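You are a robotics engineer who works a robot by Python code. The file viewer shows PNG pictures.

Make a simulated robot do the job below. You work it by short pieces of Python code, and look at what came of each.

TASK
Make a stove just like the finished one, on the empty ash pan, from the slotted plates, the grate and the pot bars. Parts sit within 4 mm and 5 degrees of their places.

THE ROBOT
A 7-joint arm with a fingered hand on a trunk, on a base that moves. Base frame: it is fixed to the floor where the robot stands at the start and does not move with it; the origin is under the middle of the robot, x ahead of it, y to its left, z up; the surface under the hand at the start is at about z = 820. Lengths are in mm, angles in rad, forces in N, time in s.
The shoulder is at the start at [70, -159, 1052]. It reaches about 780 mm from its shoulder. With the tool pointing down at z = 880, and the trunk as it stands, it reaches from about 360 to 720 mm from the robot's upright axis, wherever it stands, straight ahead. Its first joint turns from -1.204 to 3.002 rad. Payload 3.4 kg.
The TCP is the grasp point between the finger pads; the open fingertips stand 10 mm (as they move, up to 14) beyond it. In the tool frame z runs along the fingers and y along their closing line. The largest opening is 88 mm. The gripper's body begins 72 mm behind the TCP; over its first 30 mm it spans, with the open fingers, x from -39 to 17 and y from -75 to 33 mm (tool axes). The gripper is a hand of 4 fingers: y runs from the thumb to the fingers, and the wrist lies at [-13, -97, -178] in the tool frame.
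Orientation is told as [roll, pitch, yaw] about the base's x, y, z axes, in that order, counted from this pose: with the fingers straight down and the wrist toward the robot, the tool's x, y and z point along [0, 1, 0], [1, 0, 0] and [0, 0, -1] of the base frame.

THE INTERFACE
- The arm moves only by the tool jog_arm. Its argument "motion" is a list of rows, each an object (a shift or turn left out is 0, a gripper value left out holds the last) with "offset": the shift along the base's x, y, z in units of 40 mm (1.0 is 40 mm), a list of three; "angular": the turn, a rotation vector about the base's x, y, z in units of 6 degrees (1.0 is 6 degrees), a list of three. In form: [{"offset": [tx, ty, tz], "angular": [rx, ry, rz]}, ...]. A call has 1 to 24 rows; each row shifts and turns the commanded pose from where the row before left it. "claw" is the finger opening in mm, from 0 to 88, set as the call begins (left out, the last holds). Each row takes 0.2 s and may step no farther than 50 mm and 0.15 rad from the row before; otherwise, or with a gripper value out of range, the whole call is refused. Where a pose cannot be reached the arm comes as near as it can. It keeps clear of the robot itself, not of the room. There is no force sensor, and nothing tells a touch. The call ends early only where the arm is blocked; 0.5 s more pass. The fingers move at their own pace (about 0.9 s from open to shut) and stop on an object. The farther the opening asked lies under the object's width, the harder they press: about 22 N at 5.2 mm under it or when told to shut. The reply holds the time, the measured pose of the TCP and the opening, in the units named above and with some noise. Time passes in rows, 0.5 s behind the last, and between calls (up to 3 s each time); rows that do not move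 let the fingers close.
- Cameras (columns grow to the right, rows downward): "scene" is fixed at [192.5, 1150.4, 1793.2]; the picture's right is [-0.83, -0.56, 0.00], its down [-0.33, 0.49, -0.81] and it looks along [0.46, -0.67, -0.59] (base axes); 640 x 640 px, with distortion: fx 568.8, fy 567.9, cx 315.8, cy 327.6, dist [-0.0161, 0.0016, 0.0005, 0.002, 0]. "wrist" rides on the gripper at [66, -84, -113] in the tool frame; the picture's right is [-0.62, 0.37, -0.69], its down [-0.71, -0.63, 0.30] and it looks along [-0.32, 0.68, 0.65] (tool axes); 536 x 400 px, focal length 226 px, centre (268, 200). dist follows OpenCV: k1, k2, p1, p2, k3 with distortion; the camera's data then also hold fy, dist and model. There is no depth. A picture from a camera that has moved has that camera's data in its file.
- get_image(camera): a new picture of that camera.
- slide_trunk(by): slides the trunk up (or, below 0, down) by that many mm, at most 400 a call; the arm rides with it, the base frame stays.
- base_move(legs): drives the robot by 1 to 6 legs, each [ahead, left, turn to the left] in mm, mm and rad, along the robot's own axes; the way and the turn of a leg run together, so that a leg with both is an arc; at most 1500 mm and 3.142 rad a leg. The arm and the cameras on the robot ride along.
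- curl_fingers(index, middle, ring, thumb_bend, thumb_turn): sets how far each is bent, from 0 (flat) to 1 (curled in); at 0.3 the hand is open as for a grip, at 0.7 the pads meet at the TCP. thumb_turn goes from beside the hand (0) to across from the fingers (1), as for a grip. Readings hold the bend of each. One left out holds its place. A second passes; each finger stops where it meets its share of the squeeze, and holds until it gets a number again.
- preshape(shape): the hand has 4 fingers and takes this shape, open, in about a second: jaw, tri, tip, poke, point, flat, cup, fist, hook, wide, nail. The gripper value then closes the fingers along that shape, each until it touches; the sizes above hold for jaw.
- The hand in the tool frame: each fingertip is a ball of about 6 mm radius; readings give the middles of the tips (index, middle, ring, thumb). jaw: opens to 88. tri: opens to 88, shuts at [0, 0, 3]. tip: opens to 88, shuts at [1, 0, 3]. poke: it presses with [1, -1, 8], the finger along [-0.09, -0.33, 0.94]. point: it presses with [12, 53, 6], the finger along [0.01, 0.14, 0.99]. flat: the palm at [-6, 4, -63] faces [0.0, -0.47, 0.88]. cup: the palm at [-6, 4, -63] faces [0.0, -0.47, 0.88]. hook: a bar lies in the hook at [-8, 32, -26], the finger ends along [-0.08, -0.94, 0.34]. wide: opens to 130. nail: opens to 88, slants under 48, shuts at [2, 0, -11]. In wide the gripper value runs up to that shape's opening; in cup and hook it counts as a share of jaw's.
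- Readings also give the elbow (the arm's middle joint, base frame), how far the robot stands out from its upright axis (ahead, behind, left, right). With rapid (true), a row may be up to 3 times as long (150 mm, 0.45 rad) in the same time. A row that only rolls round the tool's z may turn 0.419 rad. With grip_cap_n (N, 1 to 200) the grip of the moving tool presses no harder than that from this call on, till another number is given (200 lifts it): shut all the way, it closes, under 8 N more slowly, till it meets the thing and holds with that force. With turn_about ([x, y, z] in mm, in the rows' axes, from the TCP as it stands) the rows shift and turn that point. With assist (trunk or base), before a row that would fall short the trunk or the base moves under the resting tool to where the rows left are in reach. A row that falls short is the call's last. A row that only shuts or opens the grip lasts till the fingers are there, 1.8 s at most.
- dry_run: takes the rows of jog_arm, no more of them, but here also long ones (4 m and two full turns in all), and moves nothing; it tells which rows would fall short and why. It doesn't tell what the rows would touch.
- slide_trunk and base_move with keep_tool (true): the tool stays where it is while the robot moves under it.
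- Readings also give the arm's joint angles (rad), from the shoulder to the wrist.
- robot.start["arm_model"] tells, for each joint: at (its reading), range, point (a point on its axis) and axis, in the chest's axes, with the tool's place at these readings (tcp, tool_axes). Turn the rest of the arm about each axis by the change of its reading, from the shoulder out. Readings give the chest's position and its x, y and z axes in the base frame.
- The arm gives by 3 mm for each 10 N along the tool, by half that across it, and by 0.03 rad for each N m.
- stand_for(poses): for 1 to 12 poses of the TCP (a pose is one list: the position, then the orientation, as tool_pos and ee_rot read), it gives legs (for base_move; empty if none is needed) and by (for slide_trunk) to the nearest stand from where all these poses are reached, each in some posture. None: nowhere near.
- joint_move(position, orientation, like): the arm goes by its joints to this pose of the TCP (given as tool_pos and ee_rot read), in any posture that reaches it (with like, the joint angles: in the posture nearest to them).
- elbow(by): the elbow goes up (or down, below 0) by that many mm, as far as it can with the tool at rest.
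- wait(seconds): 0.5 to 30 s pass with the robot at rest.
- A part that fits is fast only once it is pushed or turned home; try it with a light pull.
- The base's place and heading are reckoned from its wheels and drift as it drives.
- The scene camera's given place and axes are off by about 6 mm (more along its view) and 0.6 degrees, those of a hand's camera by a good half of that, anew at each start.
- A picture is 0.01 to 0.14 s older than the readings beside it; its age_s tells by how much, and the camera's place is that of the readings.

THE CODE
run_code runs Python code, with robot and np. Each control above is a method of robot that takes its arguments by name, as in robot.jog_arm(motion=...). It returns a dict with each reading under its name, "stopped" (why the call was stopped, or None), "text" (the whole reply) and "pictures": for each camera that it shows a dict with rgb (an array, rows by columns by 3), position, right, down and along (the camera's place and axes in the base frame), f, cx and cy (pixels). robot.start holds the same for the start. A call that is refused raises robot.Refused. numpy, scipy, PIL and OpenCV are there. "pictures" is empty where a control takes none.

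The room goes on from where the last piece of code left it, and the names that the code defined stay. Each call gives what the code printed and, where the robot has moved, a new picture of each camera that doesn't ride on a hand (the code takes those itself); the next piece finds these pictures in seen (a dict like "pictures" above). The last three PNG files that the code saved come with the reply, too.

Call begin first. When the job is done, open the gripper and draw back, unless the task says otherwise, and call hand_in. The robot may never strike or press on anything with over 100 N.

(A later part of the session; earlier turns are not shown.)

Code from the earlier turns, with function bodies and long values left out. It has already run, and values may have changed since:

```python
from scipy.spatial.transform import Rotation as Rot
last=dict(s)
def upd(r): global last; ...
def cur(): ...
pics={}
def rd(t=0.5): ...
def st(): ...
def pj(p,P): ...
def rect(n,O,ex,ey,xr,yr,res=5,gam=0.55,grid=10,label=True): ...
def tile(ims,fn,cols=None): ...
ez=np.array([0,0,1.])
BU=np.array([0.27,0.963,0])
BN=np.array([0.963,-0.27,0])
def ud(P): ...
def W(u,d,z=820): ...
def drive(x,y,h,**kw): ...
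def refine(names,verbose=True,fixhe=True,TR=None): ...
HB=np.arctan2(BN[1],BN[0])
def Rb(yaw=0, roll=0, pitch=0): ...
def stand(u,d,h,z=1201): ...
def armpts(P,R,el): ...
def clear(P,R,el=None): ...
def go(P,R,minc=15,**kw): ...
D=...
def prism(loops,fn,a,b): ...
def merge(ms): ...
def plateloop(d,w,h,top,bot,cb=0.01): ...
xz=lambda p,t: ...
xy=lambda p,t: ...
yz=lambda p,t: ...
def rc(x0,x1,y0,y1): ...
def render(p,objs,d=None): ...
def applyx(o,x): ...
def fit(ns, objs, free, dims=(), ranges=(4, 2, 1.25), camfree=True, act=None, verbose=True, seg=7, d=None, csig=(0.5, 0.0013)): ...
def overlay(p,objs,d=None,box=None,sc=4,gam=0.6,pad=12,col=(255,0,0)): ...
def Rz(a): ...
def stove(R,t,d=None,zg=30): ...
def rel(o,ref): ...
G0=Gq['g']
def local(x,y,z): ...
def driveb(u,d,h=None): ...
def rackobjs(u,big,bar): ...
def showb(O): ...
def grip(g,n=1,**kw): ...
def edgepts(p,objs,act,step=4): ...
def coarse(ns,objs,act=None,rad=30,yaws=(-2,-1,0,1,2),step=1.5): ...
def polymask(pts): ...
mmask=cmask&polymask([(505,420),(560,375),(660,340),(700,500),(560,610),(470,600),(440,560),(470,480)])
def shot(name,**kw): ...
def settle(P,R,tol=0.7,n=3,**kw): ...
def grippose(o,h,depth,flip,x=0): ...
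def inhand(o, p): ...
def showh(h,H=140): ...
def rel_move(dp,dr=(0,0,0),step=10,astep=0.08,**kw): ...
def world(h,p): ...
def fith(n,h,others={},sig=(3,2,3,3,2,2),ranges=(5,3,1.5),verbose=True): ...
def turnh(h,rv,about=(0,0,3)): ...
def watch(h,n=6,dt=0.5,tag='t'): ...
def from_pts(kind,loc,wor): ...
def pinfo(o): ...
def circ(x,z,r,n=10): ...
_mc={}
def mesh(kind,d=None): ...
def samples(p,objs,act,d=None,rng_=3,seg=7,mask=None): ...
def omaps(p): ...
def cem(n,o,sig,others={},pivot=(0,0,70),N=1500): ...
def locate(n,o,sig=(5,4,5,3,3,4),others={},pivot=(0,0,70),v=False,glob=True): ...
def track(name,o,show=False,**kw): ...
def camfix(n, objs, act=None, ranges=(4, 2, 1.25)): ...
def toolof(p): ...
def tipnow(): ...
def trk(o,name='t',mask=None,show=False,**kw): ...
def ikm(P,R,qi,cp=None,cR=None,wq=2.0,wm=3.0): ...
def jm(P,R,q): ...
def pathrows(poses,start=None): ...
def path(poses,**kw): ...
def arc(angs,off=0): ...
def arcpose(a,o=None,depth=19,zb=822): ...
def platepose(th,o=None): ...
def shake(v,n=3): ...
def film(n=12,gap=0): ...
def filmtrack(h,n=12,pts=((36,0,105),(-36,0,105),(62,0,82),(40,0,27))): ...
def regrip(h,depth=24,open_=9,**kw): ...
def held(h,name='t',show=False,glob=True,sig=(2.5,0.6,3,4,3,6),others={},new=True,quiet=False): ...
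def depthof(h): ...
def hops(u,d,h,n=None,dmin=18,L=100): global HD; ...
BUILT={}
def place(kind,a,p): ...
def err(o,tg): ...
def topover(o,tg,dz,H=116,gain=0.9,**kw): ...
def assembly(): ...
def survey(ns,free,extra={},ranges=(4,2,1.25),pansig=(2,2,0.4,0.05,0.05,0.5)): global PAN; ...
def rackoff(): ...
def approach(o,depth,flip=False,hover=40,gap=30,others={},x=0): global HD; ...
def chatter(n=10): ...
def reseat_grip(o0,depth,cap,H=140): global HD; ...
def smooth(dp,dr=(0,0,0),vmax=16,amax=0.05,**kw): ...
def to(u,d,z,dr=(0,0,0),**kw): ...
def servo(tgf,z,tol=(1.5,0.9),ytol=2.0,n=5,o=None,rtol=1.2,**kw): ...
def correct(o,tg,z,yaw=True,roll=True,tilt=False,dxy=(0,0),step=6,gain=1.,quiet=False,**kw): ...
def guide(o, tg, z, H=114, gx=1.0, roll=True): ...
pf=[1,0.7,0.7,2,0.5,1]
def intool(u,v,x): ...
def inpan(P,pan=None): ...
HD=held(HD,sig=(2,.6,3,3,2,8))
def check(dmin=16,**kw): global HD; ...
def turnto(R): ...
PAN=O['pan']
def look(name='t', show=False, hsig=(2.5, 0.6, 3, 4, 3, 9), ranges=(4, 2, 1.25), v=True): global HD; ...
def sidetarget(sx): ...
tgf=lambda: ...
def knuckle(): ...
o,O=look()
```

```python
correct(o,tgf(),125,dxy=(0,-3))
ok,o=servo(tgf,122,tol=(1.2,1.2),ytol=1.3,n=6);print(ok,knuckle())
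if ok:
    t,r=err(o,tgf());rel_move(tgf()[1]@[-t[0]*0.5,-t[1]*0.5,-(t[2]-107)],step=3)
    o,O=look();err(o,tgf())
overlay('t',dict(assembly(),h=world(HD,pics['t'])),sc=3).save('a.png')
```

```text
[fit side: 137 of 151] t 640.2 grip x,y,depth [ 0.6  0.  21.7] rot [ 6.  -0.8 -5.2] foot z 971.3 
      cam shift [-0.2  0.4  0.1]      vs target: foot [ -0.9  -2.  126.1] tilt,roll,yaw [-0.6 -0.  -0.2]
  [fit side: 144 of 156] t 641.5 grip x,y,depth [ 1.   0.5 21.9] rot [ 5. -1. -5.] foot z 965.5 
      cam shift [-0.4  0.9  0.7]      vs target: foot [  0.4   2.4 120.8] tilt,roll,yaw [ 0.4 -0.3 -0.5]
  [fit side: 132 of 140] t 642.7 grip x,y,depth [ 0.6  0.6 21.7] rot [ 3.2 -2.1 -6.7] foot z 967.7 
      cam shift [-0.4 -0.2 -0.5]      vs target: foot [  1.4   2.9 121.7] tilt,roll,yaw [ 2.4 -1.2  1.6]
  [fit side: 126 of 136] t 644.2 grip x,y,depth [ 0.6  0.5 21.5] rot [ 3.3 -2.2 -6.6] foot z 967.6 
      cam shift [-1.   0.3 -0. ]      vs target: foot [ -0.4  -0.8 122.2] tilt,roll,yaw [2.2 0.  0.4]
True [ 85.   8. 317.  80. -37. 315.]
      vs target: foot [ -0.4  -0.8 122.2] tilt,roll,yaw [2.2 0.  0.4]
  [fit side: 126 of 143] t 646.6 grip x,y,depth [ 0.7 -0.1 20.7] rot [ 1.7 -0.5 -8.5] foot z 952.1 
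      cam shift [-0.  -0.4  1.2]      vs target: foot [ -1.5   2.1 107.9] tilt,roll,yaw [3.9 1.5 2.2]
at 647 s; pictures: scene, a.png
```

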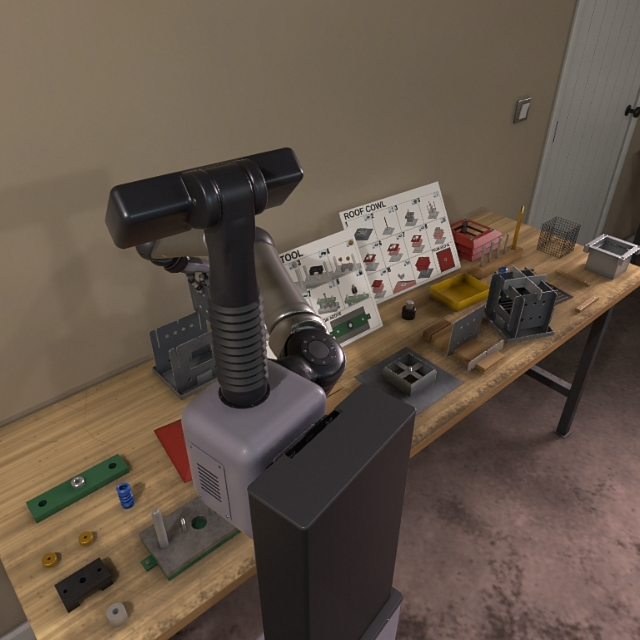

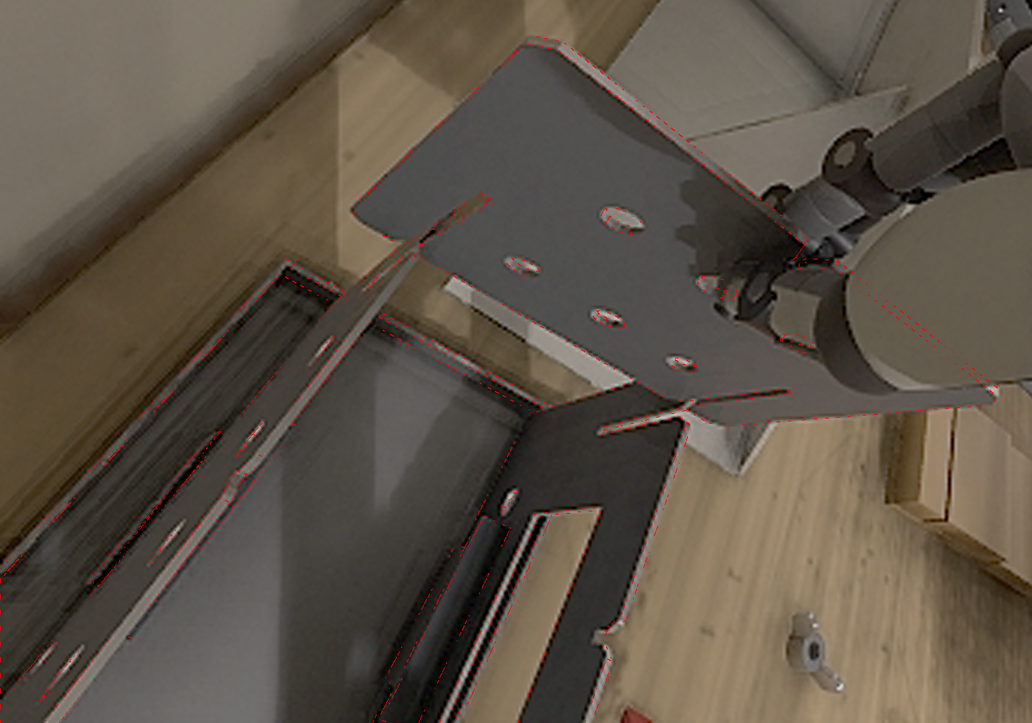

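```python
for z in(104,90,75,66):
    correct(o,tgf(),z,tilt=True,gain=0.8,step=3);o,O=look();t,r=err(o,tgf());print('        knuckle',knuckle())
    if abs(t[2]-z)>4 or knuckle()[[0,3]].max()>99: print('stop');break
```

```text
[fit side: 128 of 142] t 648.2 grip x,y,depth [ 0.7  0.  20.6] rot [ 2.8 -0.7 -5.7] foot z 949.0 
      cam shift [0.2 0.6 0.3]      vs target: foot [ -0.4  -2.4 104. ] tilt,roll,yaw [-0.5  0.2 -2.2]
        knuckle [ 92.   8. 297.  86. -37. 296.]
  [fit side: 127 of 135] t 650.1 grip x,y,depth [ 1.   0.1 21.1] rot [ 3.6 -0.8 -5.3] foot z 933.6 
      cam shift [-1.  -0.3  0.1]      vs target: foot [ 0.3 -0.1 88.2] tilt,roll,yaw [-0.8  0.1 -1.2]
        knuckle [ 94.   9. 282.  89. -36. 281.]
  [fit side: 124 of 130] t 651.9 grip x,y,depth [ 0.9  0.1 21.1] rot [ 3.5 -1.3 -5.3] foot z 922.3 
      cam shift [-0.1  0.1 -0.2]      vs target: foot [ 1.4 -0.4 76.9] tilt,roll,yaw [-0.1 -0.5 -0.2]
        knuckle [ 92.   9. 271.  87. -35. 270.]
  [fit side: 114 of 134] t 653.7 grip x,y,depth [ 0.8  0.3 21.3] rot [ 4.1 -1.1 -4.2] foot z 910.9 
      cam shift [-0.3  0.2  0.4]      vs target: foot [-0.6 -1.6 66. ] tilt,roll,yaw [-0.8 -0.3 -1.3]
        knuckle [ 92.  11. 260.  87. -34. 259.]
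at 654 s; pictures: scene
```

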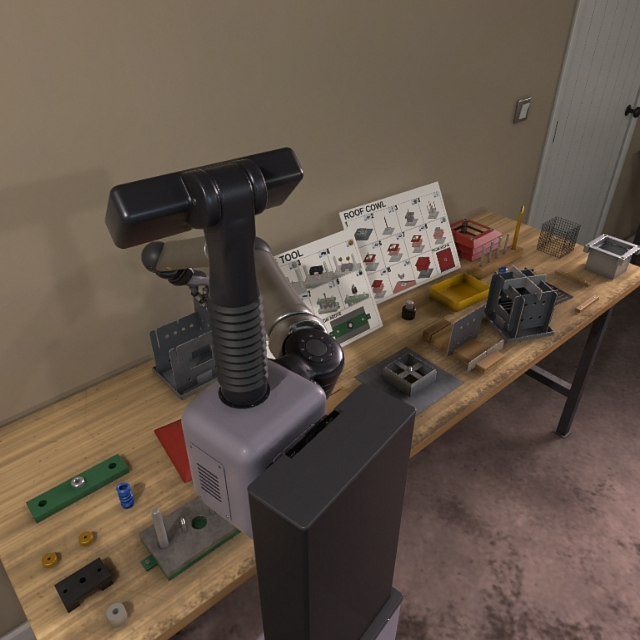

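```python
def descend(zs,gain=0.6,tol=3.5,tilt=True):
    global o,O
    for z in zs:
        d0=depthof(HD);correct(o,tgf(),z,tilt=tilt,gain=gain,step=3);o,O=look();t,r=err(o,tgf())
        if t[2]-z>tol or depthof(HD)-d0>2.5: print('held up');return False
    return True
descend((58,49,35,18,5))
overlay('t',O,sc=3).save('a.png')
```

```text
[fit side: 116 of 128] t 655.3 grip x,y,depth [ 0.6  0.2 21.7] rot [ 5.   0.1 -4.5] foot z 901.9 
      cam shift [-0.1  0.6  1.6]      vs target: foot [-1.5 -0.3 58. ] tilt,roll,yaw [-1.2  1.4  0. ]
  [fit side: 98 of 122] t 656.8 grip x,y,depth [ 0.7 -0.4 20.9] rot [ 4.3 -0.1 -4.8] foot z 892.9 
      cam shift [-0.3  1.6 -0.5]      vs target: foot [ 0.4  0.1 47.5] tilt,roll,yaw [0.6 0.6 0.3]
  [fit side: 114 of 129] t 658.7 grip x,y,depth [ 0.6 -0.4 20.9] rot [ 4.9 -0.4 -5. ] foot z 881.2 
      cam shift [-0.5  0.8 -0.3]      vs target: foot [ 0.4 -0.5 35.8] tilt,roll,yaw [-0.7 -0.2  0.4]
  [fit side: 106 of 118] t 660.7 grip x,y,depth [ 0.5 -0.6 20.4] rot [ 4.5 -0.6 -5.6] foot z 862.5 
      cam shift [ 2.3  0.6 -0.4]      vs target: foot [-0.2 -0.8 17.8] tilt,roll,yaw [ 0.  -0.9  0.5]
  [fit side: 97 of 111] t 662.5 grip x,y,depth [ 0.5 -0.3 20.4] rot [ 4.8  0.2 -5.3] foot z 850.0 
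      cam shift [0.4 1.2 0.6]      vs target: foot [0.2 0.4 5.4] tilt,roll,yaw [0.1 0.9 0.1]
at 662 s; pictures: scene, a.png
```

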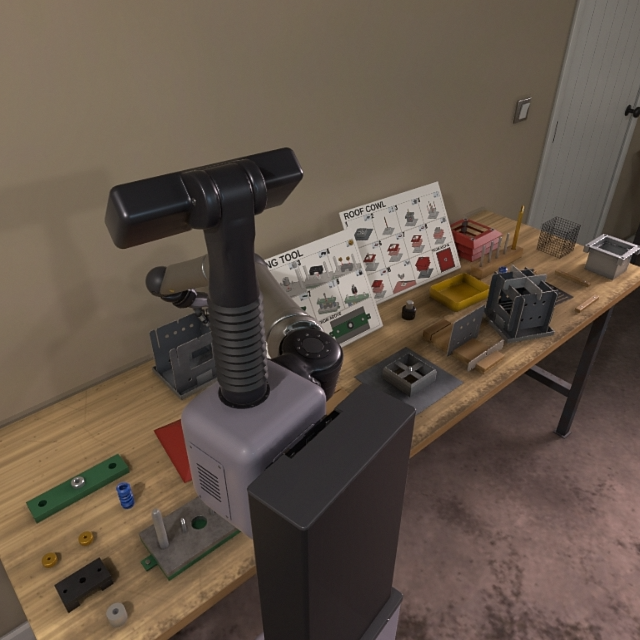

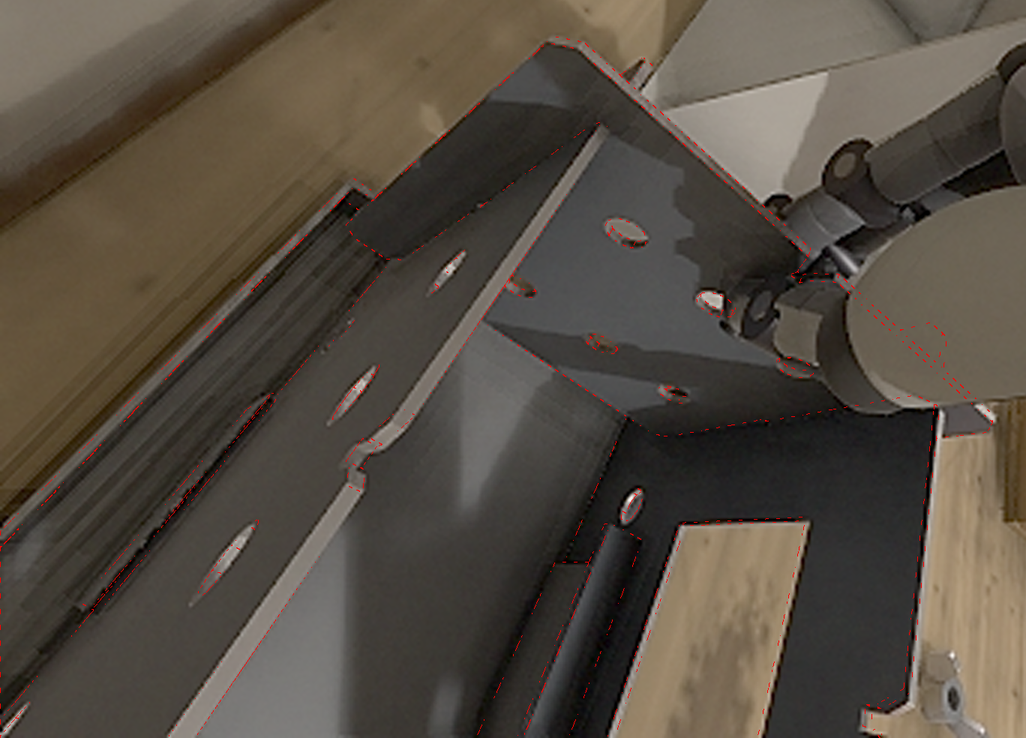

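```python
descend((-1,));t,r=err(o,tgf());assert t[2]<1.5
BUILT['sideR']=('side',PAN[1].T@o[1],inpan(o[2]))
grip(16);rel_move([0,0,42],step=8);rel_move(BU*50+ez*10,step=12);grip(40,grip_cap_n=200)
shot('c1',save=False);rel_move(BU*50-BN*30+ez*20,step=15);shot('c2',save=False)
O,cs=survey(['c1','c2'],dict(back=pf,front=pf,sideR=[1,1,2,1,1,1]))
overlay(cs[1],O,sc=3).save('a.png')
```

```text
[fit side: 102 of 114] t 663.9 grip x,y,depth [-0.1 -0.6 20.7] rot [ 4.4 -0.2 -5.9] foot z 844.7 
      cam shift [-0.8  0.8  0.3]      vs target: foot [ 0.3  0.5 -0.5] tilt,roll,yaw [-0.   0.1  0.7]
      vs target: foot [ 0.3  0.5 -0.5] tilt,roll,yaw [-0.   0.1  0.7]
gap 15.9 bend [0.62, 0.63, 0.96, 0.63, 1.0] tips [[7.1, 14.2, 4.6], [-8.1, 13.7, 2.6], [-21.2, -5.5, -46.8], [0.3, -14.2, 1.7]]
gap 38.4 bend [0.52, 0.52, 0.95, 0.54, 1.0] tips [[7.2, 26.0, 4.3], [-7.1, 25.4, 3.0], [-21.2, -5.5, -46.8], [-0.9, -24.9, 2.4]]
pan [1124.66  362.04  819.75] [652.31 573.3 ] -106.69
   back foot [ 0.7 49.9  1.6] top [  0.1  50.4 141.6] rpy [  0.2   0.2 179.7]
   front foot [ -0.2 -49.9   1.1] top [ -0.4 -49.9 141.1] rpy [-0.  -0.1  0.5]
   sideR foot [62.1  0.1 25.2] top [ 62.    0.2 141.2] rpy [  0.1  -0.  -89.6]
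at 672 s; pictures: scene, a.png
```

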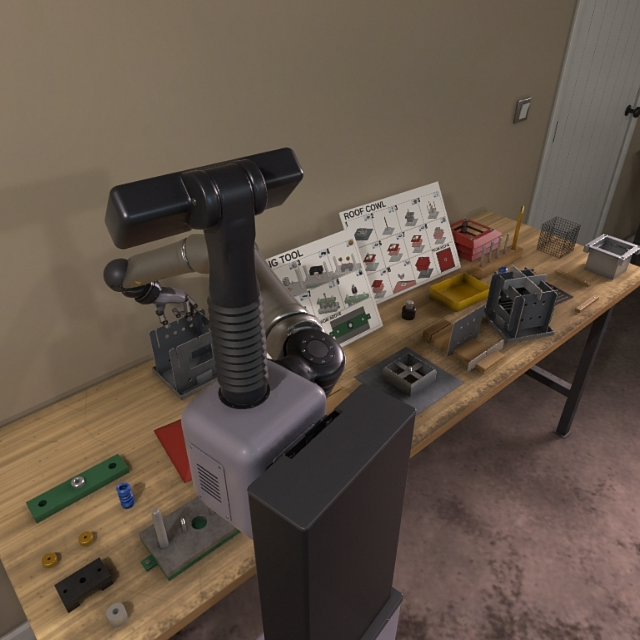

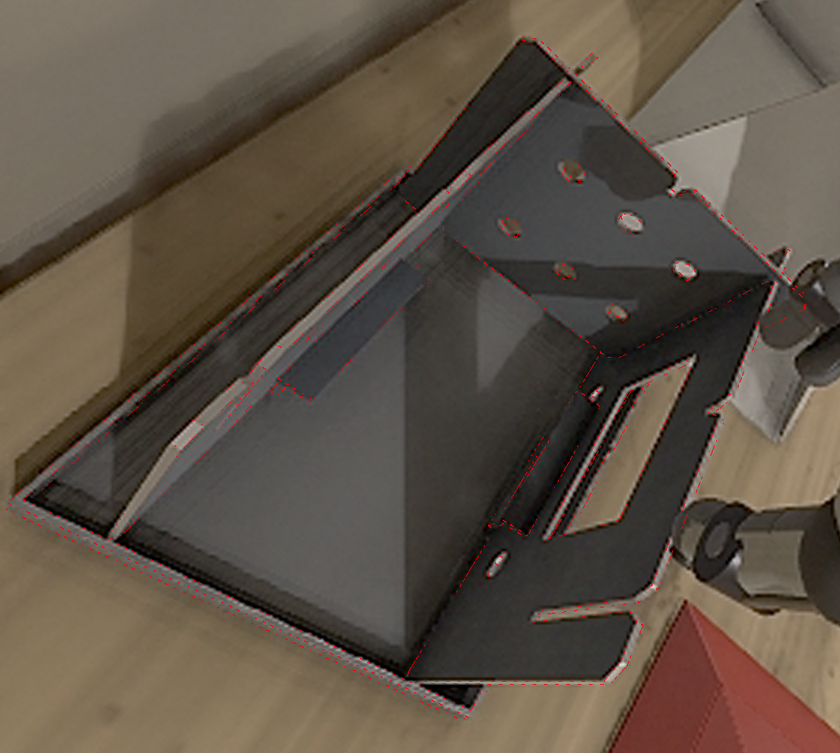

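```python
for k in BUILT: BUILT[k]=(BUILT[k][0],BUILT[k][1],BUILT[k][2]+[0,0,0.5])
go(W(740,470,1100),Rb(-60));go(W(740,440,1110),Rb(5));st()
driveb(870,-400,0);print(ud(cur()[0]))
driveb(-260,-400);driveb(-260,-330);print(ud(cur()[0]),ud(G0[2]))
go(W(-420,150,1000),Rb(-9));shot('g4',save=False)
go(W(-420,170,920),Rb(-9));shot('g5',save=False)
GO=coarse(['g4','g5'],dict(g=G0),rad=30,yaws=(-3,-2,-1,0,1,2,3))
GO,dd,cs=fit(['g4','g5'],GO,dict(g=[3,3,.5,.1,.1,2]),dims=('Gw','Gd','Gt','Kr','Kh'),ranges=(4,2.5,1.5),seg=5);GO=GO['g'];print(GO[2],ud(GO[2]))
tile([overlay(c,dict(g=GO),dd,sc=4) for c in cs],'a.png')
```

```text
at [1046.9  475.5 1099.7] [ -0.23  -0.29 -75.69] err [ 2.27 -1.02  0.3 ] [ 0.33 -0.15  0.03] gap 38.4
   clear {'card': 141, 'wall': 180, 'bench': 270} q [2.374, 0.653, 0.77, 1.824, 1.562, 1.564, -1.011]
at [1019.7  482.9 1109.2] [  0.11   0.   -10.83] err [ 0.58 -0.32  0.8 ] [-0.11  0.02  0.17] gap 38.4
   clear {'card': 166, 'wall': 188, 'bench': 279} q [2.588, 1.147, 0.714, 2.143, 1.381, 1.098, -2.091]
q [2.588, 1.147, 0.714, 2.143, 1.381, 1.098, -2.091] elbow [681.4, 323.6, 1309.1] chest [569.1, 741.5, 1204.8] base [570.1, 744.9, -0.112]
q [2.588, 1.148, 0.714, 2.143, 1.381, 1.098, -2.091] elbow [283.8, 398.4, 1306.3] chest [240.5, 832.1, 1205.3] base [239.8, 837.3, -0.271]
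tool [643.9, 503.8, 1109.6] [  0.17   0.   -20.17]
[659.01  72.05]
q [2.587, 1.145, 0.714, 2.143, 1.381, 1.098, -2.089] elbow [-4.0, -747.7, 1306.9] chest [-57.3, -320.0, 1203.8] base [-57.8, -315.6, -0.248]
tool [354.0, -637.9, 1107.6] [  0.06   0.   -18.74]
q [2.588, 1.147, 0.714, 2.143, 1.381, 1.098, -2.091] elbow [62.0, -703.6, 1307.1] chest [11.6, -273.7, 1204.7] base [11.9, -272.7, -0.25]
tool [420.6, -592.8, 1108.0] [  0.06   0.   -18.96]
[-457.3   153.09] [-406.59  155.75]
at [ 426.9 -559.8  999.8] [ -0.06   0.17 -24.64] err [0.91 3.6  0.2 ] [-0.02 -0.18 -0.03] gap 38.5
   clear {'card': 353, 'wall': 480, 'bench': 170} q [2.3, 0.969, 0.642, 2.211, 0.998, 0.99, -1.569]
at [ 449.2 -562.5  923.7] [  0.06  -0.23 -24.47] err [-2.13  0.9  -3.7 ] [ 0.04  0.23 -0.2 ] gap 38.5
   clear {'card': 301, 'wall': 458, 'bench': 94} q [2.023, 0.855, 0.658, 2.054, 0.764, 0.892, -1.386]
coarse [-12.  -3.   0.] -2 score 215.0 next 148.0
n [105, 127] med 0.14 inl 0.94
   g d [ 0.48 -1.    0.09  0.   -0.    0.55] sd [0.5  0.49 0.49 0.1  0.09 0.07]
   {'Gw': (57.32, 0.24), 'Gd': (46.26, 0.2), 'Gt': (1.43, 0.9), 'Kr': (7.51, 0.11), 'Kh': (23.91, 1.07)}
[ 424.83 -548.8   819.79] [-413.79  145.29]
at 691 s; pictures: scene, a.png
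```

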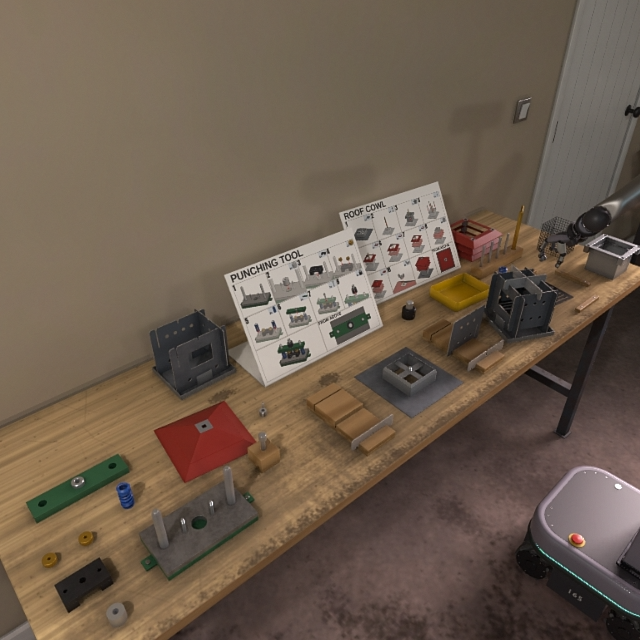

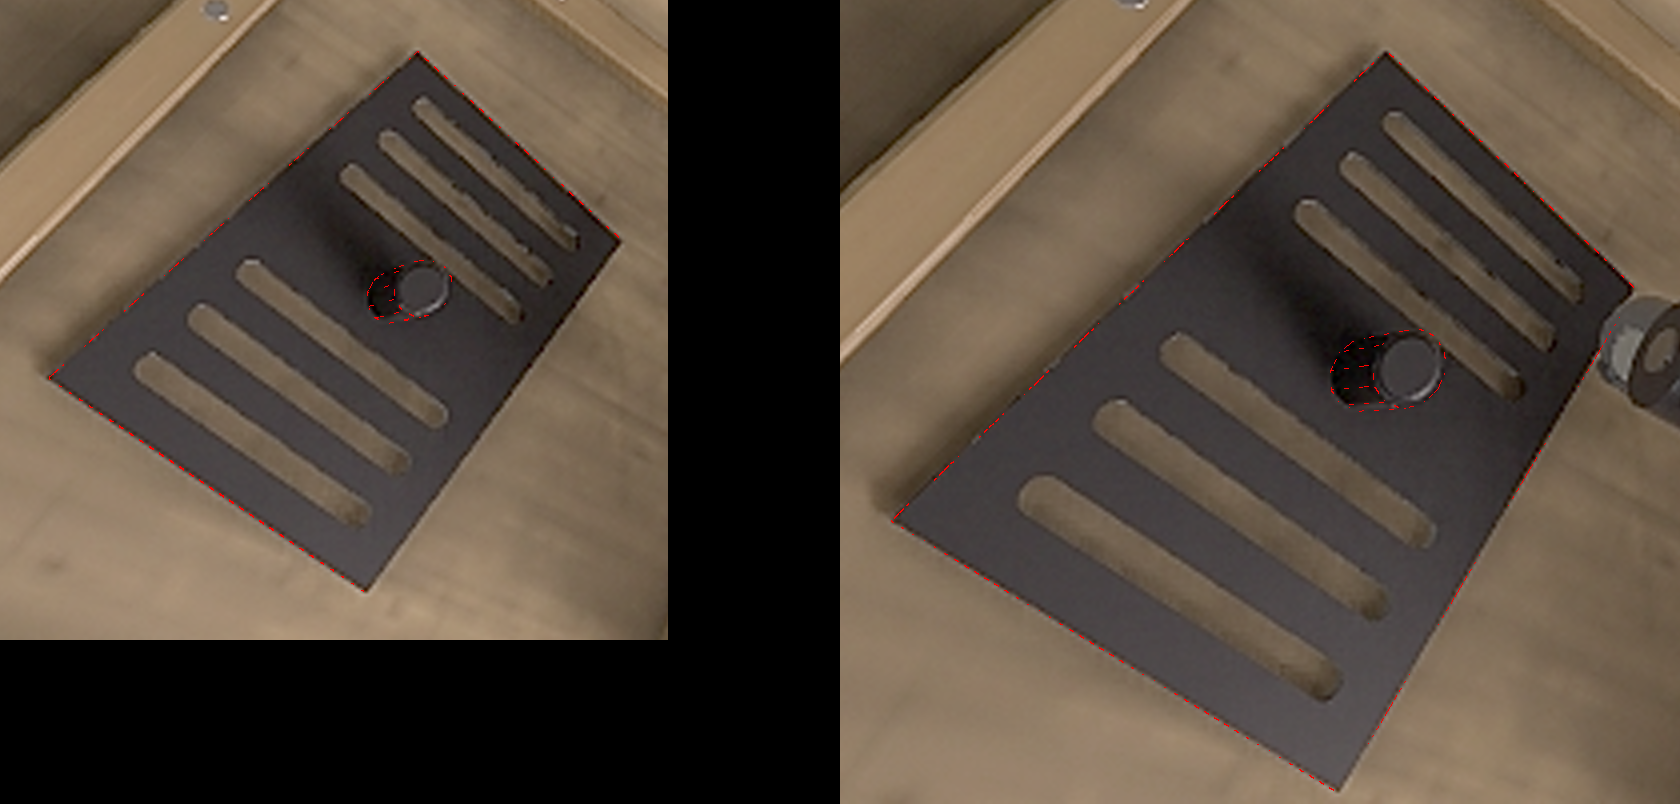

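```python
D.update(Gt=2.0,Kr=7.3,Kh=24.)
mesh1=mesh
def mesh(kind,d=None):
    d=d or D
    if kind!='grate': return mesh1(kind,d)
    key=(kind,tuple(d.values()))
    if key not in _mc:
        sl=[[(x-3.5,-32.5),(x-1.5,-35),(x+1.5,-35),(x+3.5,-32.5),(x+3.5,32.5),(x+1.5,35),(x-1.5,35),(x-3.5,32.5)] for x in(-45,-31,-17,17,31,45)]
        _mc[key]=merge([prism([rc(-d['Gw'],d['Gw'],-d['Gd'],d['Gd'])]+sl,xy,0,d['Gt']),prism([circ(0,0,d['Kr'],12)],xy,d['Gt'],d['Kh'])])
    return _mc[key]
GO=fit(['g4','g5'],dict(g=GO),dict(g=[3,3,.5,.1,.1,2]),ranges=(2.5,1.25),seg=5)[0]['g']
Rg=np.stack([GO[1][:,1],GO[1][:,0],-GO[1][:,2]],1);Pg=GO[2]+GO[1][:,2]*16
grip(32);go(Pg+ez*25,Rg,step=12)
p=shot('t',save=False);o=locate('t',GO,glob=False);h=inhand(o,p);g=h[2]+h[1][:,2]*16;print(g)
rel_move(cur()[1]@(g+[0,0.3,-4]),step=5);p=shot('t',save=False);o=locate('t',o,glob=False);h=inhand(o,p);g=h[2]+h[1][:,2]*16;print(g)
rel_move(cur()[1]@(g+[0,0.3,0]),step=3);p=shot('t',save=False);o=locate('t',o,glob=False);HD=inhand(o,p);print(HD[2]+HD[1][:,2]*16)
def heldg(h,name='t',others={},new=False,sig=(2,2,2,4,4,6)):
    p=shot(name,save=False) if new else pics[name]
    if last['finger_gap']<20: p['mask']=mmask
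    o=locate(name,world(h,p),sig=sig,pivot=(0,0,13),others=others);h=inhand(o,p);tp=p['tips']
    print('t',last['t'],'knob in tool',(h[2]+h[1][:,2]*13).round(1),'rot',np.degrees(Rot.from_matrix(h[1]@np.array([[0,1,0],[1,0,0],[0,0,-1.]])).as_rotvec()).round(1),'z',o[2][2].round(1),tp[[0,1,3]].ravel());return h
grip(0,grip_cap_n=10);rd(1);HD=heldg(HD,new=True)
rel_move([0,0,8],step=2);HD=heldg(HD,new=True);rd(3);HD=heldg(HD,new=True)
overlay('t',dict(g=world(HD,pics['t'])),sc=4).save('a.png')
```

```text
n [334, 371] med 0.26 inl 0.77
   g d [-0.46  0.35  0.37 -0.08 -0.02  0.02] sd [0.42 0.42 0.31 0.09 0.08 0.07]
gap 31.1 bend [0.56, 0.56, 0.95, 0.56, 1.0] tips [[6.0, 21.5, 3.0], [-6.5, 21.4, 2.9], [-21.6, -6.3, -46.1], [0.2, -22.2, 3.1]]
at [ 423.2 -544.2  859.8] [  0.11   0.   -26.47] err [ 1.37 -4.05  1.37] [-0.2   0.04  0.45] gap 31.5
   clear {'card': 301, 'wall': 488, 'bench': 30} q [1.836, 0.805, 0.654, 2.065, 0.55, 0.956, -1.157]
  [fit grate: 176 of 352] [-2.74  2.12 21.44]
  [fit grate: 189 of 337] [-0.9  -0.74  5.21]
  [fit grate: 194 of 343] [ 0.42  0.14 -0.65]
gap 6.7 bend [0.67, 0.68, 0.97, 0.67, 1.0] tips [[8.7, 10.3, 2.5], [-7.0, 7.6, 2.9], [-20.9, -6.2, -48.4], [-0.3, -9.8, 1.9]]
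  [fit grate: 183 of 347] t 700.1 knob in tool [1.3 0.8 1.5] rot [-0.5 -0.7  0.2] z 820.6 [ 8.7 10.3  2.5 -7.6  5.9  3.1  0.3 -9.8  2.1]
  [fit grate: 177 of 294] t 701.8 knob in tool [ 1.9  0.6 -1.3] rot [3.1 0.5 0.1] z 830.7 [ 8.7 10.3  2.5 -7.6  5.9  3.1  0.3 -9.8  2.1]
  [fit grate: 171 of 290] t 705.3 knob in tool [ 2.3  0.2 -1.6] rot [3.2 2.9 1.9] z 831.0 [ 6.5  9.8  3.2 -6.2  7.7  3.   0.3 -9.8  2.1]
at 705 s; pictures: scene, a.png
```

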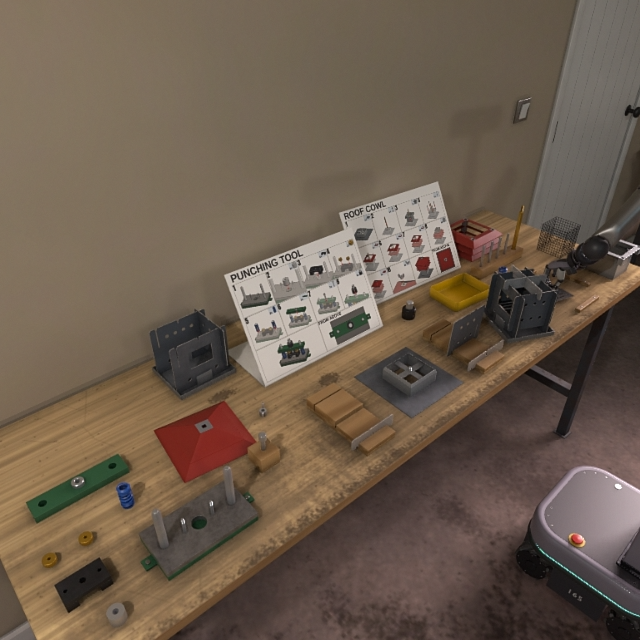

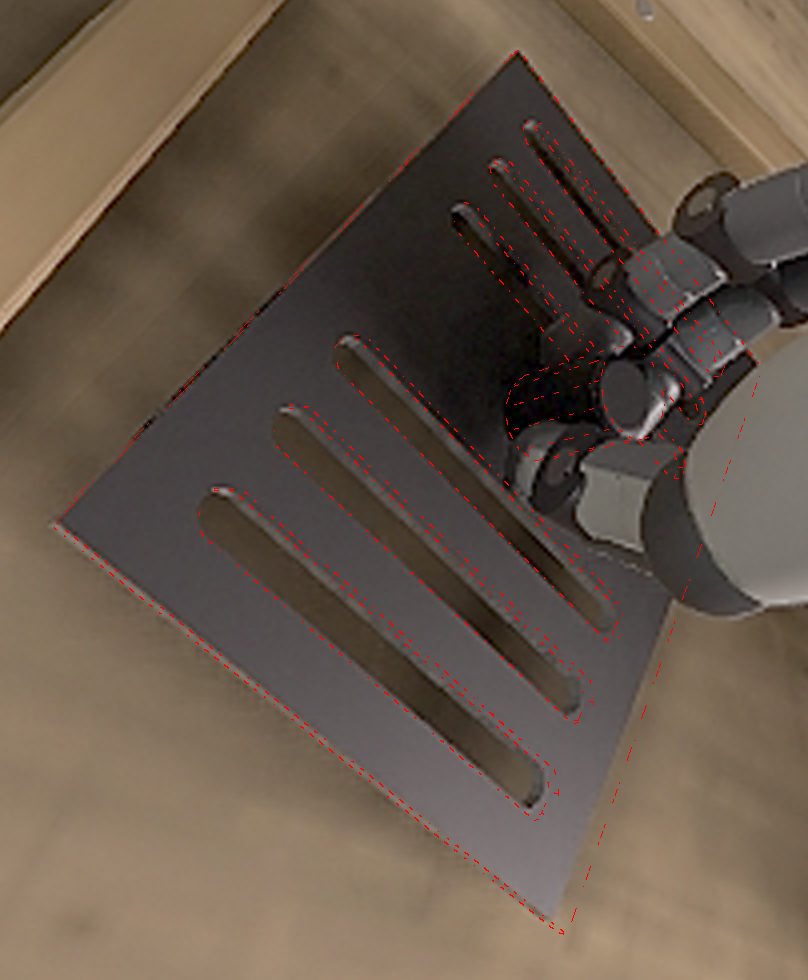

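```python
D.update(gx0=17.,gdx=14.,gsw=3.2,gsl=34.5)
def mesh(kind,d=None):
    d=d or D
    if kind!='grate': return mesh1(kind,d)
    key=(kind,tuple(d.values()))
    if key not in _mc:
        w,l=d['gsw'],d['gsl'];xs=[s_*(d['gx0']+i*d['gdx']) for s_ in(-1,1) for i in range(3)]
        sl=[[(x-w,-l+2.2),(x-1.4,-l),(x+1.4,-l),(x+w,-l+2.2),(x+w,l-2.2),(x+1.4,l),(x-1.4,l),(x-w,l-2.2)] for x in xs]
        _mc[key]=merge([prism([rc(-d['Gw'],d['Gw'],-d['Gd'],d['Gd'])]+sl,xy,0,d['Gt']),prism([circ(0,0,d['Kr'],12)],xy,d['Gt'],d['Kh'])])
    return _mc[key]
GO2,dd,cs=fit(['g4','g5'],dict(g=GO),dict(g=[3,3,.3,.1,.1,2]),dims=('gx0','gdx','gsw','gsl','Gw','Gd'),ranges=(2.5,1.5,1.),seg=5)
tile([rect('g5',GO2['g'][2]+2*ez,GO2['g'][1][:,0],GO2['g'][1][:,1],(-65,65),(-55,55),res=7,gam=0.5)],'a.png')
```

```text
n [316, 410] med 0.17 inl 0.95
   g d [ 0.34 -0.17 -0.01  0.01  0.03 -0.1 ] sd [0.44 0.44 0.3  0.09 0.09 0.06]
   {'gx0': (17.02, 0.04), 'gdx': (14.05, 0.03), 'gsw': (3.09, 0.02), 'gsl': (34.94, 0.11), 'Gw': (57.18, 0.11), 'Gd': (46.08, 0.09)}
at 705 s; pictures: a.png
```

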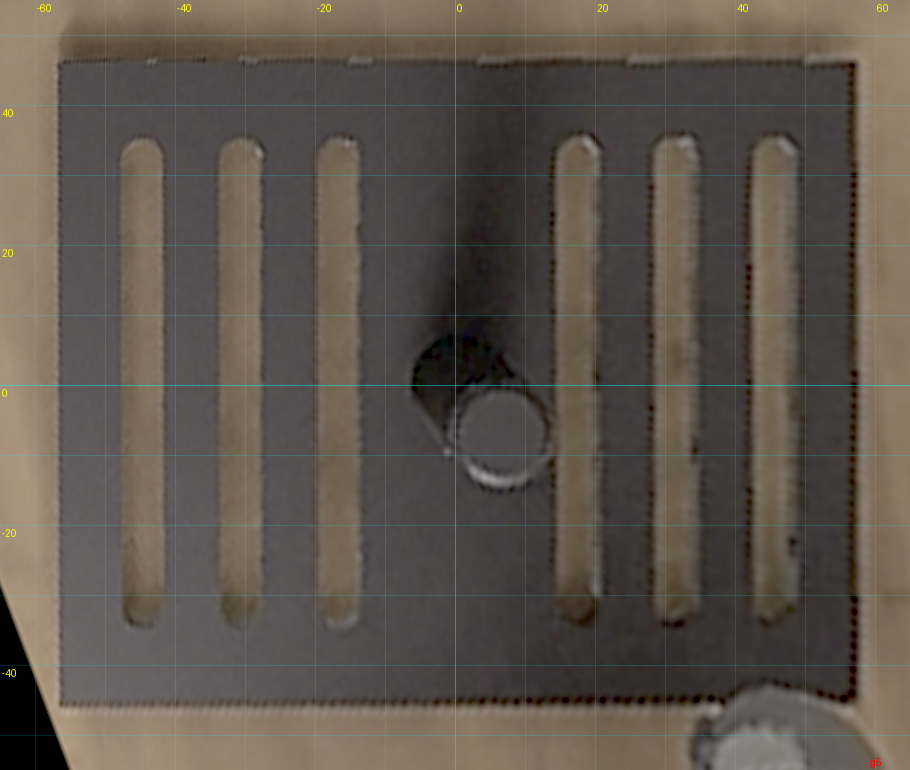

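```python
D.update(gsw=3.05,gsl=35,Kr=7.,Kh=22.)
HD=heldg((HD[0],HD[1],HD[2]+[0,0,2]),new=True)
shake(BN*5);HD=heldg(HD,new=True);shake(BU*5);HD=heldg(HD,new=True)
upd(robot.base_move(legs=[[-20.,0.,0.]]));HD=heldg(HD,new=True);rd(4);HD=heldg(HD,new=True)
overlay('t',dict(g=world(HD,pics['t'])),sc=3).save('a.png')
```

```text
[fit grate: 222 of 307] t 705.8 knob in tool [1.8 0.8 1.3] rot [1.7 3.  1.5] z 828.0 [ 6.5  9.8  3.2 -6.2  7.7  3.   0.3 -9.8  2.1]
  [fit grate: 216 of 289] t 709.2 knob in tool [1.8 0.8 1.5] rot [1.8 2.9 1.5] z 828.5 [ 6.5  9.8  3.2 -6.2  7.7  3.   0.3 -9.8  2.1]
  [fit grate: 225 of 301] t 712.5 knob in tool [1.6 0.6 1.4] rot [ 2.3  3.7 -0.4] z 829.4 [  6.5   9.8   3.2  -6.2   7.7   3.    0.6 -10.    2.2]
  [fit grate: 224 of 296] t 714.2 knob in tool [0.9 0.9 1.7] rot [1.7 1.2 0.5] z 829.4 [  6.5   9.8   3.2  -7.8   6.9   3.1   0.6 -10.    2.2]
  [fit grate: 229 of 302] t 718.7 knob in tool [1.  0.9 1.4] rot [2.1 1.2 1.2] z 830.5 [  6.5   9.8   3.2  -7.8   6.9   3.1   0.6 -10.    2.2]
at 719 s; pictures: scene, a.png
```

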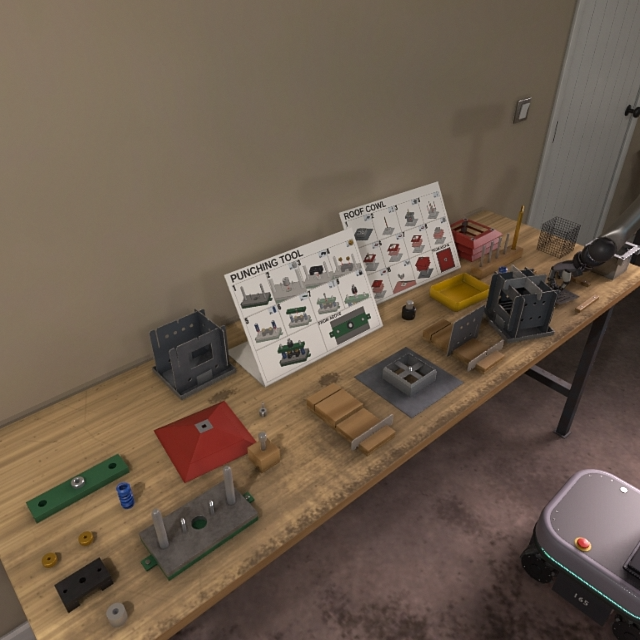

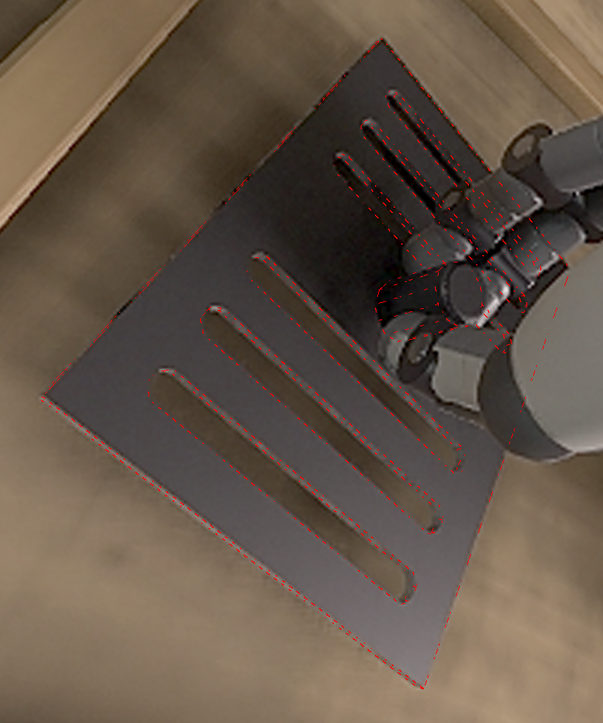

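```python
def chk():
    global HD
    if HD[0]=='grate':
        HD=heldg(HD,new=True);bad=(HD[2]+HD[1][:,2]*13)[2]>5.5 or last['finger_gap']<2
    else:
        HD=held(HD,sig=(2,.6,3,3,2,9),quiet=True);bad=depthof(HD)<DMIN or last['fingertips'][3][1]>-2.5
    print('      tool',ud(cur()[0]),cur()[0][2],'base',ud(last['robot x, y, heading'][:2]))
    if bad: raise Exception('grip slipping')
def hops(u,d,h,n=None,L=120,every=1):
    b=last['robot x, y, heading'];s0=ud(b[:2]);h0=np.degrees(b[2]-HB);n=n or int(np.ceil(np.hypot(u-s0[0],d-s0[1])/L))
    for i in range(1,n+1):
        P=W(s0[0]+(u-s0[0])*i/n,s0[1]+(d-s0[1])*i/n);hh=HB+np.radians(h0+(h-h0)*i/n);bx,by,bh=last['robot x, y, heading'];c,s_=np.cos(bh),np.sin(bh);dx,dy=P[0]-bx,P[1]-by
        dh=hh-bh if abs(hh-bh)>0.03 else 0.;a,l=c*dx+s_*dy,-s_*dx+c*dy;c,s_=np.cos(dh/2),np.sin(dh/2)
        r=upd(robot.base_move(legs=[[float(c*a+s_*l),float(-s_*a+c*l),float(dh)]]))
        if r.get('stopped'): raise Exception(r['text'])
        if i%every==0 or i==n: chk()
smooth([0,0,170]);chk()
hops(-260,-180,0,n=2);hops(200,-180,0,n=4)
```

```text
[fit grate: 239 of 326] t 723.0 knob in tool [0.6 0.9 1.2] rot [2.2 1.6 1.5] z 1001.7 [  6.5   9.8   3.2  -7.8   6.9   3.1   0.6 -10.    2.2]
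      tool [-415.87  127.87] 1017.2 base [-262.65 -349.27]
  [fit grate: 250 of 324] t 725.0 knob in tool [0.7 0.7 1.1] rot [2.1 1.9 1.1] z 1001.2 [  6.5   9.8   3.2  -7.8   6.9   3.1   0.6 -10.    2.2]
      tool [-413.84  219.95] 1015.8 base [-257.92 -256.07]
  [fit grate: 244 of 331] t 727.0 knob in tool [0.7 0.8 1.2] rot [1.9 1.9 1. ] z 1001.1 [  6.5   9.8   3.2  -7.8   6.9   3.1   0.6 -10.    2.2]
      tool [-414.65  297.46] 1016.0 base [-261.55 -178.61]
  [fit grate: 236 of 331] t 729.1 knob in tool [1.2 0.7 1. ] rot [2.1 1.6 1.1] z 1000.8 [  6.5   9.8   3.2  -7.8   6.9   3.1   0.6 -10.    2.2]
      tool [-301.19  297.95] 1016.5 base [-147.03 -179.55]
  [fit grate: 220 of 308] t 731.2 knob in tool [1.3 0.7 1. ] rot [2.1 1.5 1.1] z 1001.3 [  6.5   9.8   3.2  -7.8   6.9   3.1   0.6 -10.    2.2]
      tool [-183.79  297.65] 1016.0 base [ -34.56 -178.88]
  [fit grate: 240 of 311] t 733.3 knob in tool [0.5 0.8 1.5] rot [2.  1.7 1.1] z 1000.8 [  6.5   9.8   3.2  -7.8   6.9   3.1   0.6 -10.    2.2]
      tool [-65.66 298.5 ] 1016.3 base [  86.58 -175.46]
  [fit grate: 253 of 317] t 735.5 knob in tool [0.6 0.8 1.3] rot [2.1 1.9 1.1] z 1000.8 [  6.5   9.8   3.2  -7.8   6.9   3.1   0.6 -10.    2.2]
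      tool [ 49.67 294.2 ] 1015.8 base [ 206.56 -183.54]
at 735 s; pictures: scene
```

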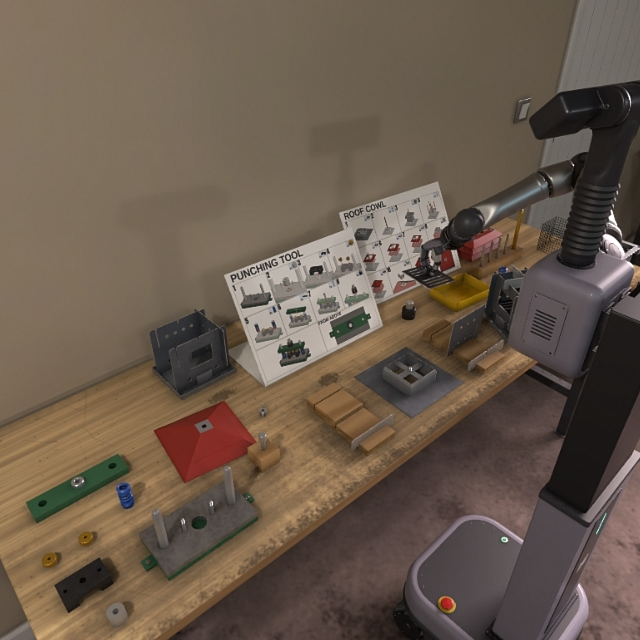

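```python
hops(850,-180,0,n=5,every=2)
to(680,310,1020,turnto(Rb(-50)));smooth([0,0,0],turnto(Rb(-100)),amax=0.07);chk();st()
hops(870,-60,10,n=1)
to(690,560,1010,turnto(Rb(-90)));chk();st()
o=world(HD,pics['t']);O=coarse(['t'],dict(assembly(),h=o),act=list(assembly()),rad=24,yaws=(-2,-1,0,1,2),step=1.2);PAN=O['pan']
shot('c1',save=False)['mask']=mmask
O,cs=survey(['t','c1'],{},extra=dict(h=o));overlay(cs[0],O,sc=3).save('a.png')
```

```text
[fit grate: 250 of 322] t 738.8 knob in tool [0.6 0.7 1.2] rot [2. 2. 1.] z 1001.3 [  6.5   9.8   3.2  -7.8   6.9   3.1   0.6 -10.    2.2]
      tool [318.64 293.27] 1016.6 base [ 476.21 -182.8 ]
  [fit grate: 242 of 337] t 742.6 knob in tool [0.6 0.8 1.5] rot [2.1 1.8 1.1] z 1000.9 [  6.5   9.8   3.2  -7.8   6.9   3.1   0.6 -10.    2.2]
      tool [568.77 294.39] 1015.9 base [ 721.94 -184.39]
  [fit grate: 214 of 329] t 744.8 knob in tool [1.2 0.7 1.1] rot [2.  1.8 1.6] z 1001.7 [  6.5   9.8   3.2  -7.8   6.9   3.1   0.6 -10.    2.2]
      tool [704.14 298.2 ] 1017.1 base [ 859.27 -177.3 ]
  [fit grate: 233 of 340] t 754.3 knob in tool [0.9 0.7 1.5] rot [2.5 2.3 1.5] z 1003.4 [  6.5   9.8   3.2  -7.8   6.9   3.1   0.6 -10.    2.2]
      tool [679.53 309.35] 1018.8 base [ 859.27 -177.3 ]
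q [2.079, 0.538, 0.853, 1.679, 1.712, 1.705, -0.443] elbow [675.6, 416.4, 1312.3] chest [458.8, 763.3, 1207.4] base [457.9, 763.9, -0.255]
  [fit grate: 228 of 309] t 756.4 knob in tool [0.9 0.7 1.6] rot [2.3 2.  1.5] z 1002.8 [  6.5   9.8   3.2  -7.9   6.6   2.6   0.6 -10.    2.2]
      tool [768.89 450.6 ] 1017.8 base [873.81 -57.25]
  [fit grate: 201 of 308] t 760.9 knob in tool [0.8 0.6 1.3] rot [2.3 2.3 1.4] z 997.2 [  6.5   9.8   3.2  -7.9   6.6   2.6   0.6 -10.    2.2]
      tool [687.88 557.34] 1012.7 base [873.84 -57.15]
q [1.941, 0.508, 0.794, 1.157, 1.609, 1.599, -0.89] elbow [857.7, 437.3, 1279.5] chest [576.6, 742.4, 1208.1] base [577.5, 745.5, -0.103]
coarse [ 6.  -7.2  0. ] -1 score 450.0 next 356.0
pan [1131.52  353.48  820.21] [645.91 582.21] -108.31
   back foot [ 0.7 49.9  2.1] top [  0.1  50.4 142.1] rpy [  0.2   0.2 179.7]
   front foot [ -0.2 -49.9   1.6] top [ -0.4 -49.9 141.6] rpy [-0.  -0.1  0.5]
   sideR foot [62.1  0.1 25.7] top [ 62.    0.2 141.7] rpy [  0.1  -0.  -89.6]
at 761 s; pictures: scene, a.png
```

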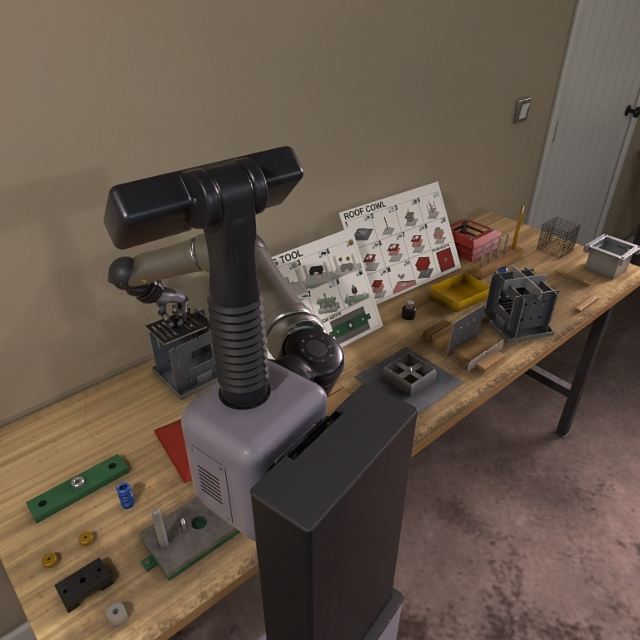

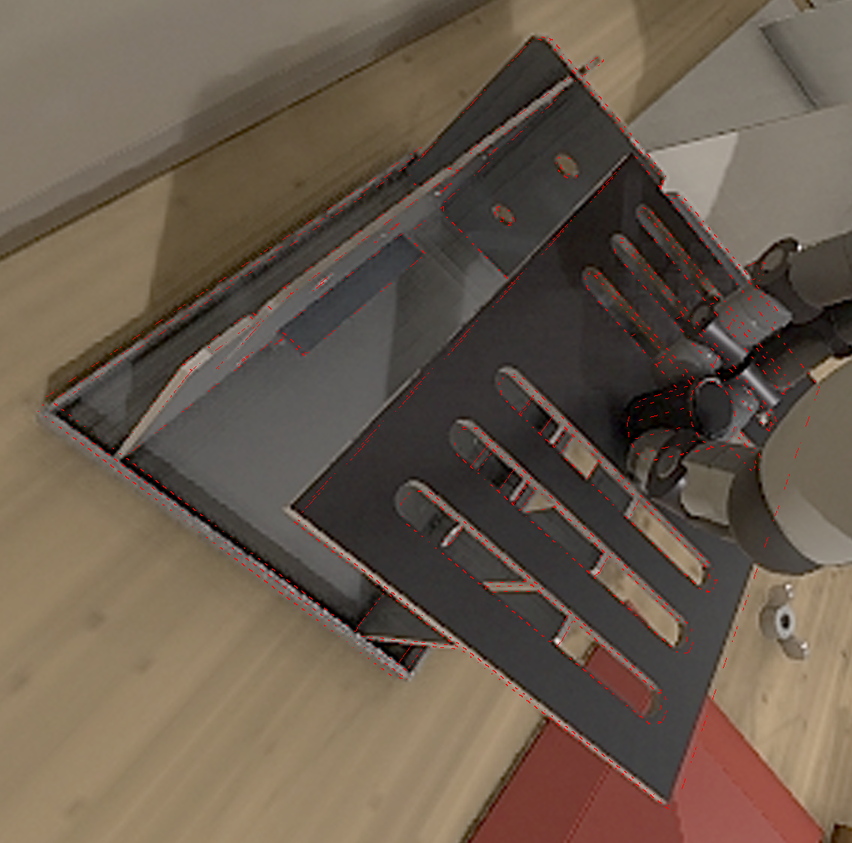

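```python
tgf=lambda: place('grate',0,[0,0,42.])
def body():
    P,R=toolof(pics['t']);return 'cam',inpan(pics['t']['C']).round(),'body y at rim',np.array([inpan(P+R@[x,0,-85])[1] for x in(-39,20)]).round()
o,O=look();err(o,tgf());correct(o,tgf(),112,tilt=True,dxy=(-3,0))
for i in range(3):
    o,O=look();t,r=err(o,tgf());print(body())
    if abs(t[1])<0.8 and abs(r[2])<0.6 and abs(t[0]+3)<1.5: break
    correct(o,tgf(),110,tilt=True,dxy=(-3,0))
overlay('t',O,sc=3).save('a.png')
```

```text
[fit grate: 180 of 329] t 761.9 knob in tool [ 1.   0.3 -0.3] rot [1.5 3.2 1.3] z 998.8 [  6.5   9.8   3.2  -7.9   6.6   2.6   0.6 -10.    2.2]
      cam shift [ 0.1 -1.5  1.6]      vs target: foot [-40.5 -24.2 137.8] tilt,roll,yaw [3.2 1.5 1.2]
  [fit grate: 212 of 299] t 764.5 knob in tool [1.1 0.5 1.3] rot [2.5 2.3 1.4] z 970.4 [  6.5   9.8   3.2  -7.9   6.6   2.6   0.6 -10.    2.2]
      cam shift [ 0.1 -2.5 -1.6]      vs target: foot [ -2.4   0.3 106.3] tilt,roll,yaw [-0.6  1.2  0.2]
('cam', array([-86.,  69., 271.]), 'body y at rim', array([-35.,  24.]))
at 765 s; pictures: scene, a.png
```

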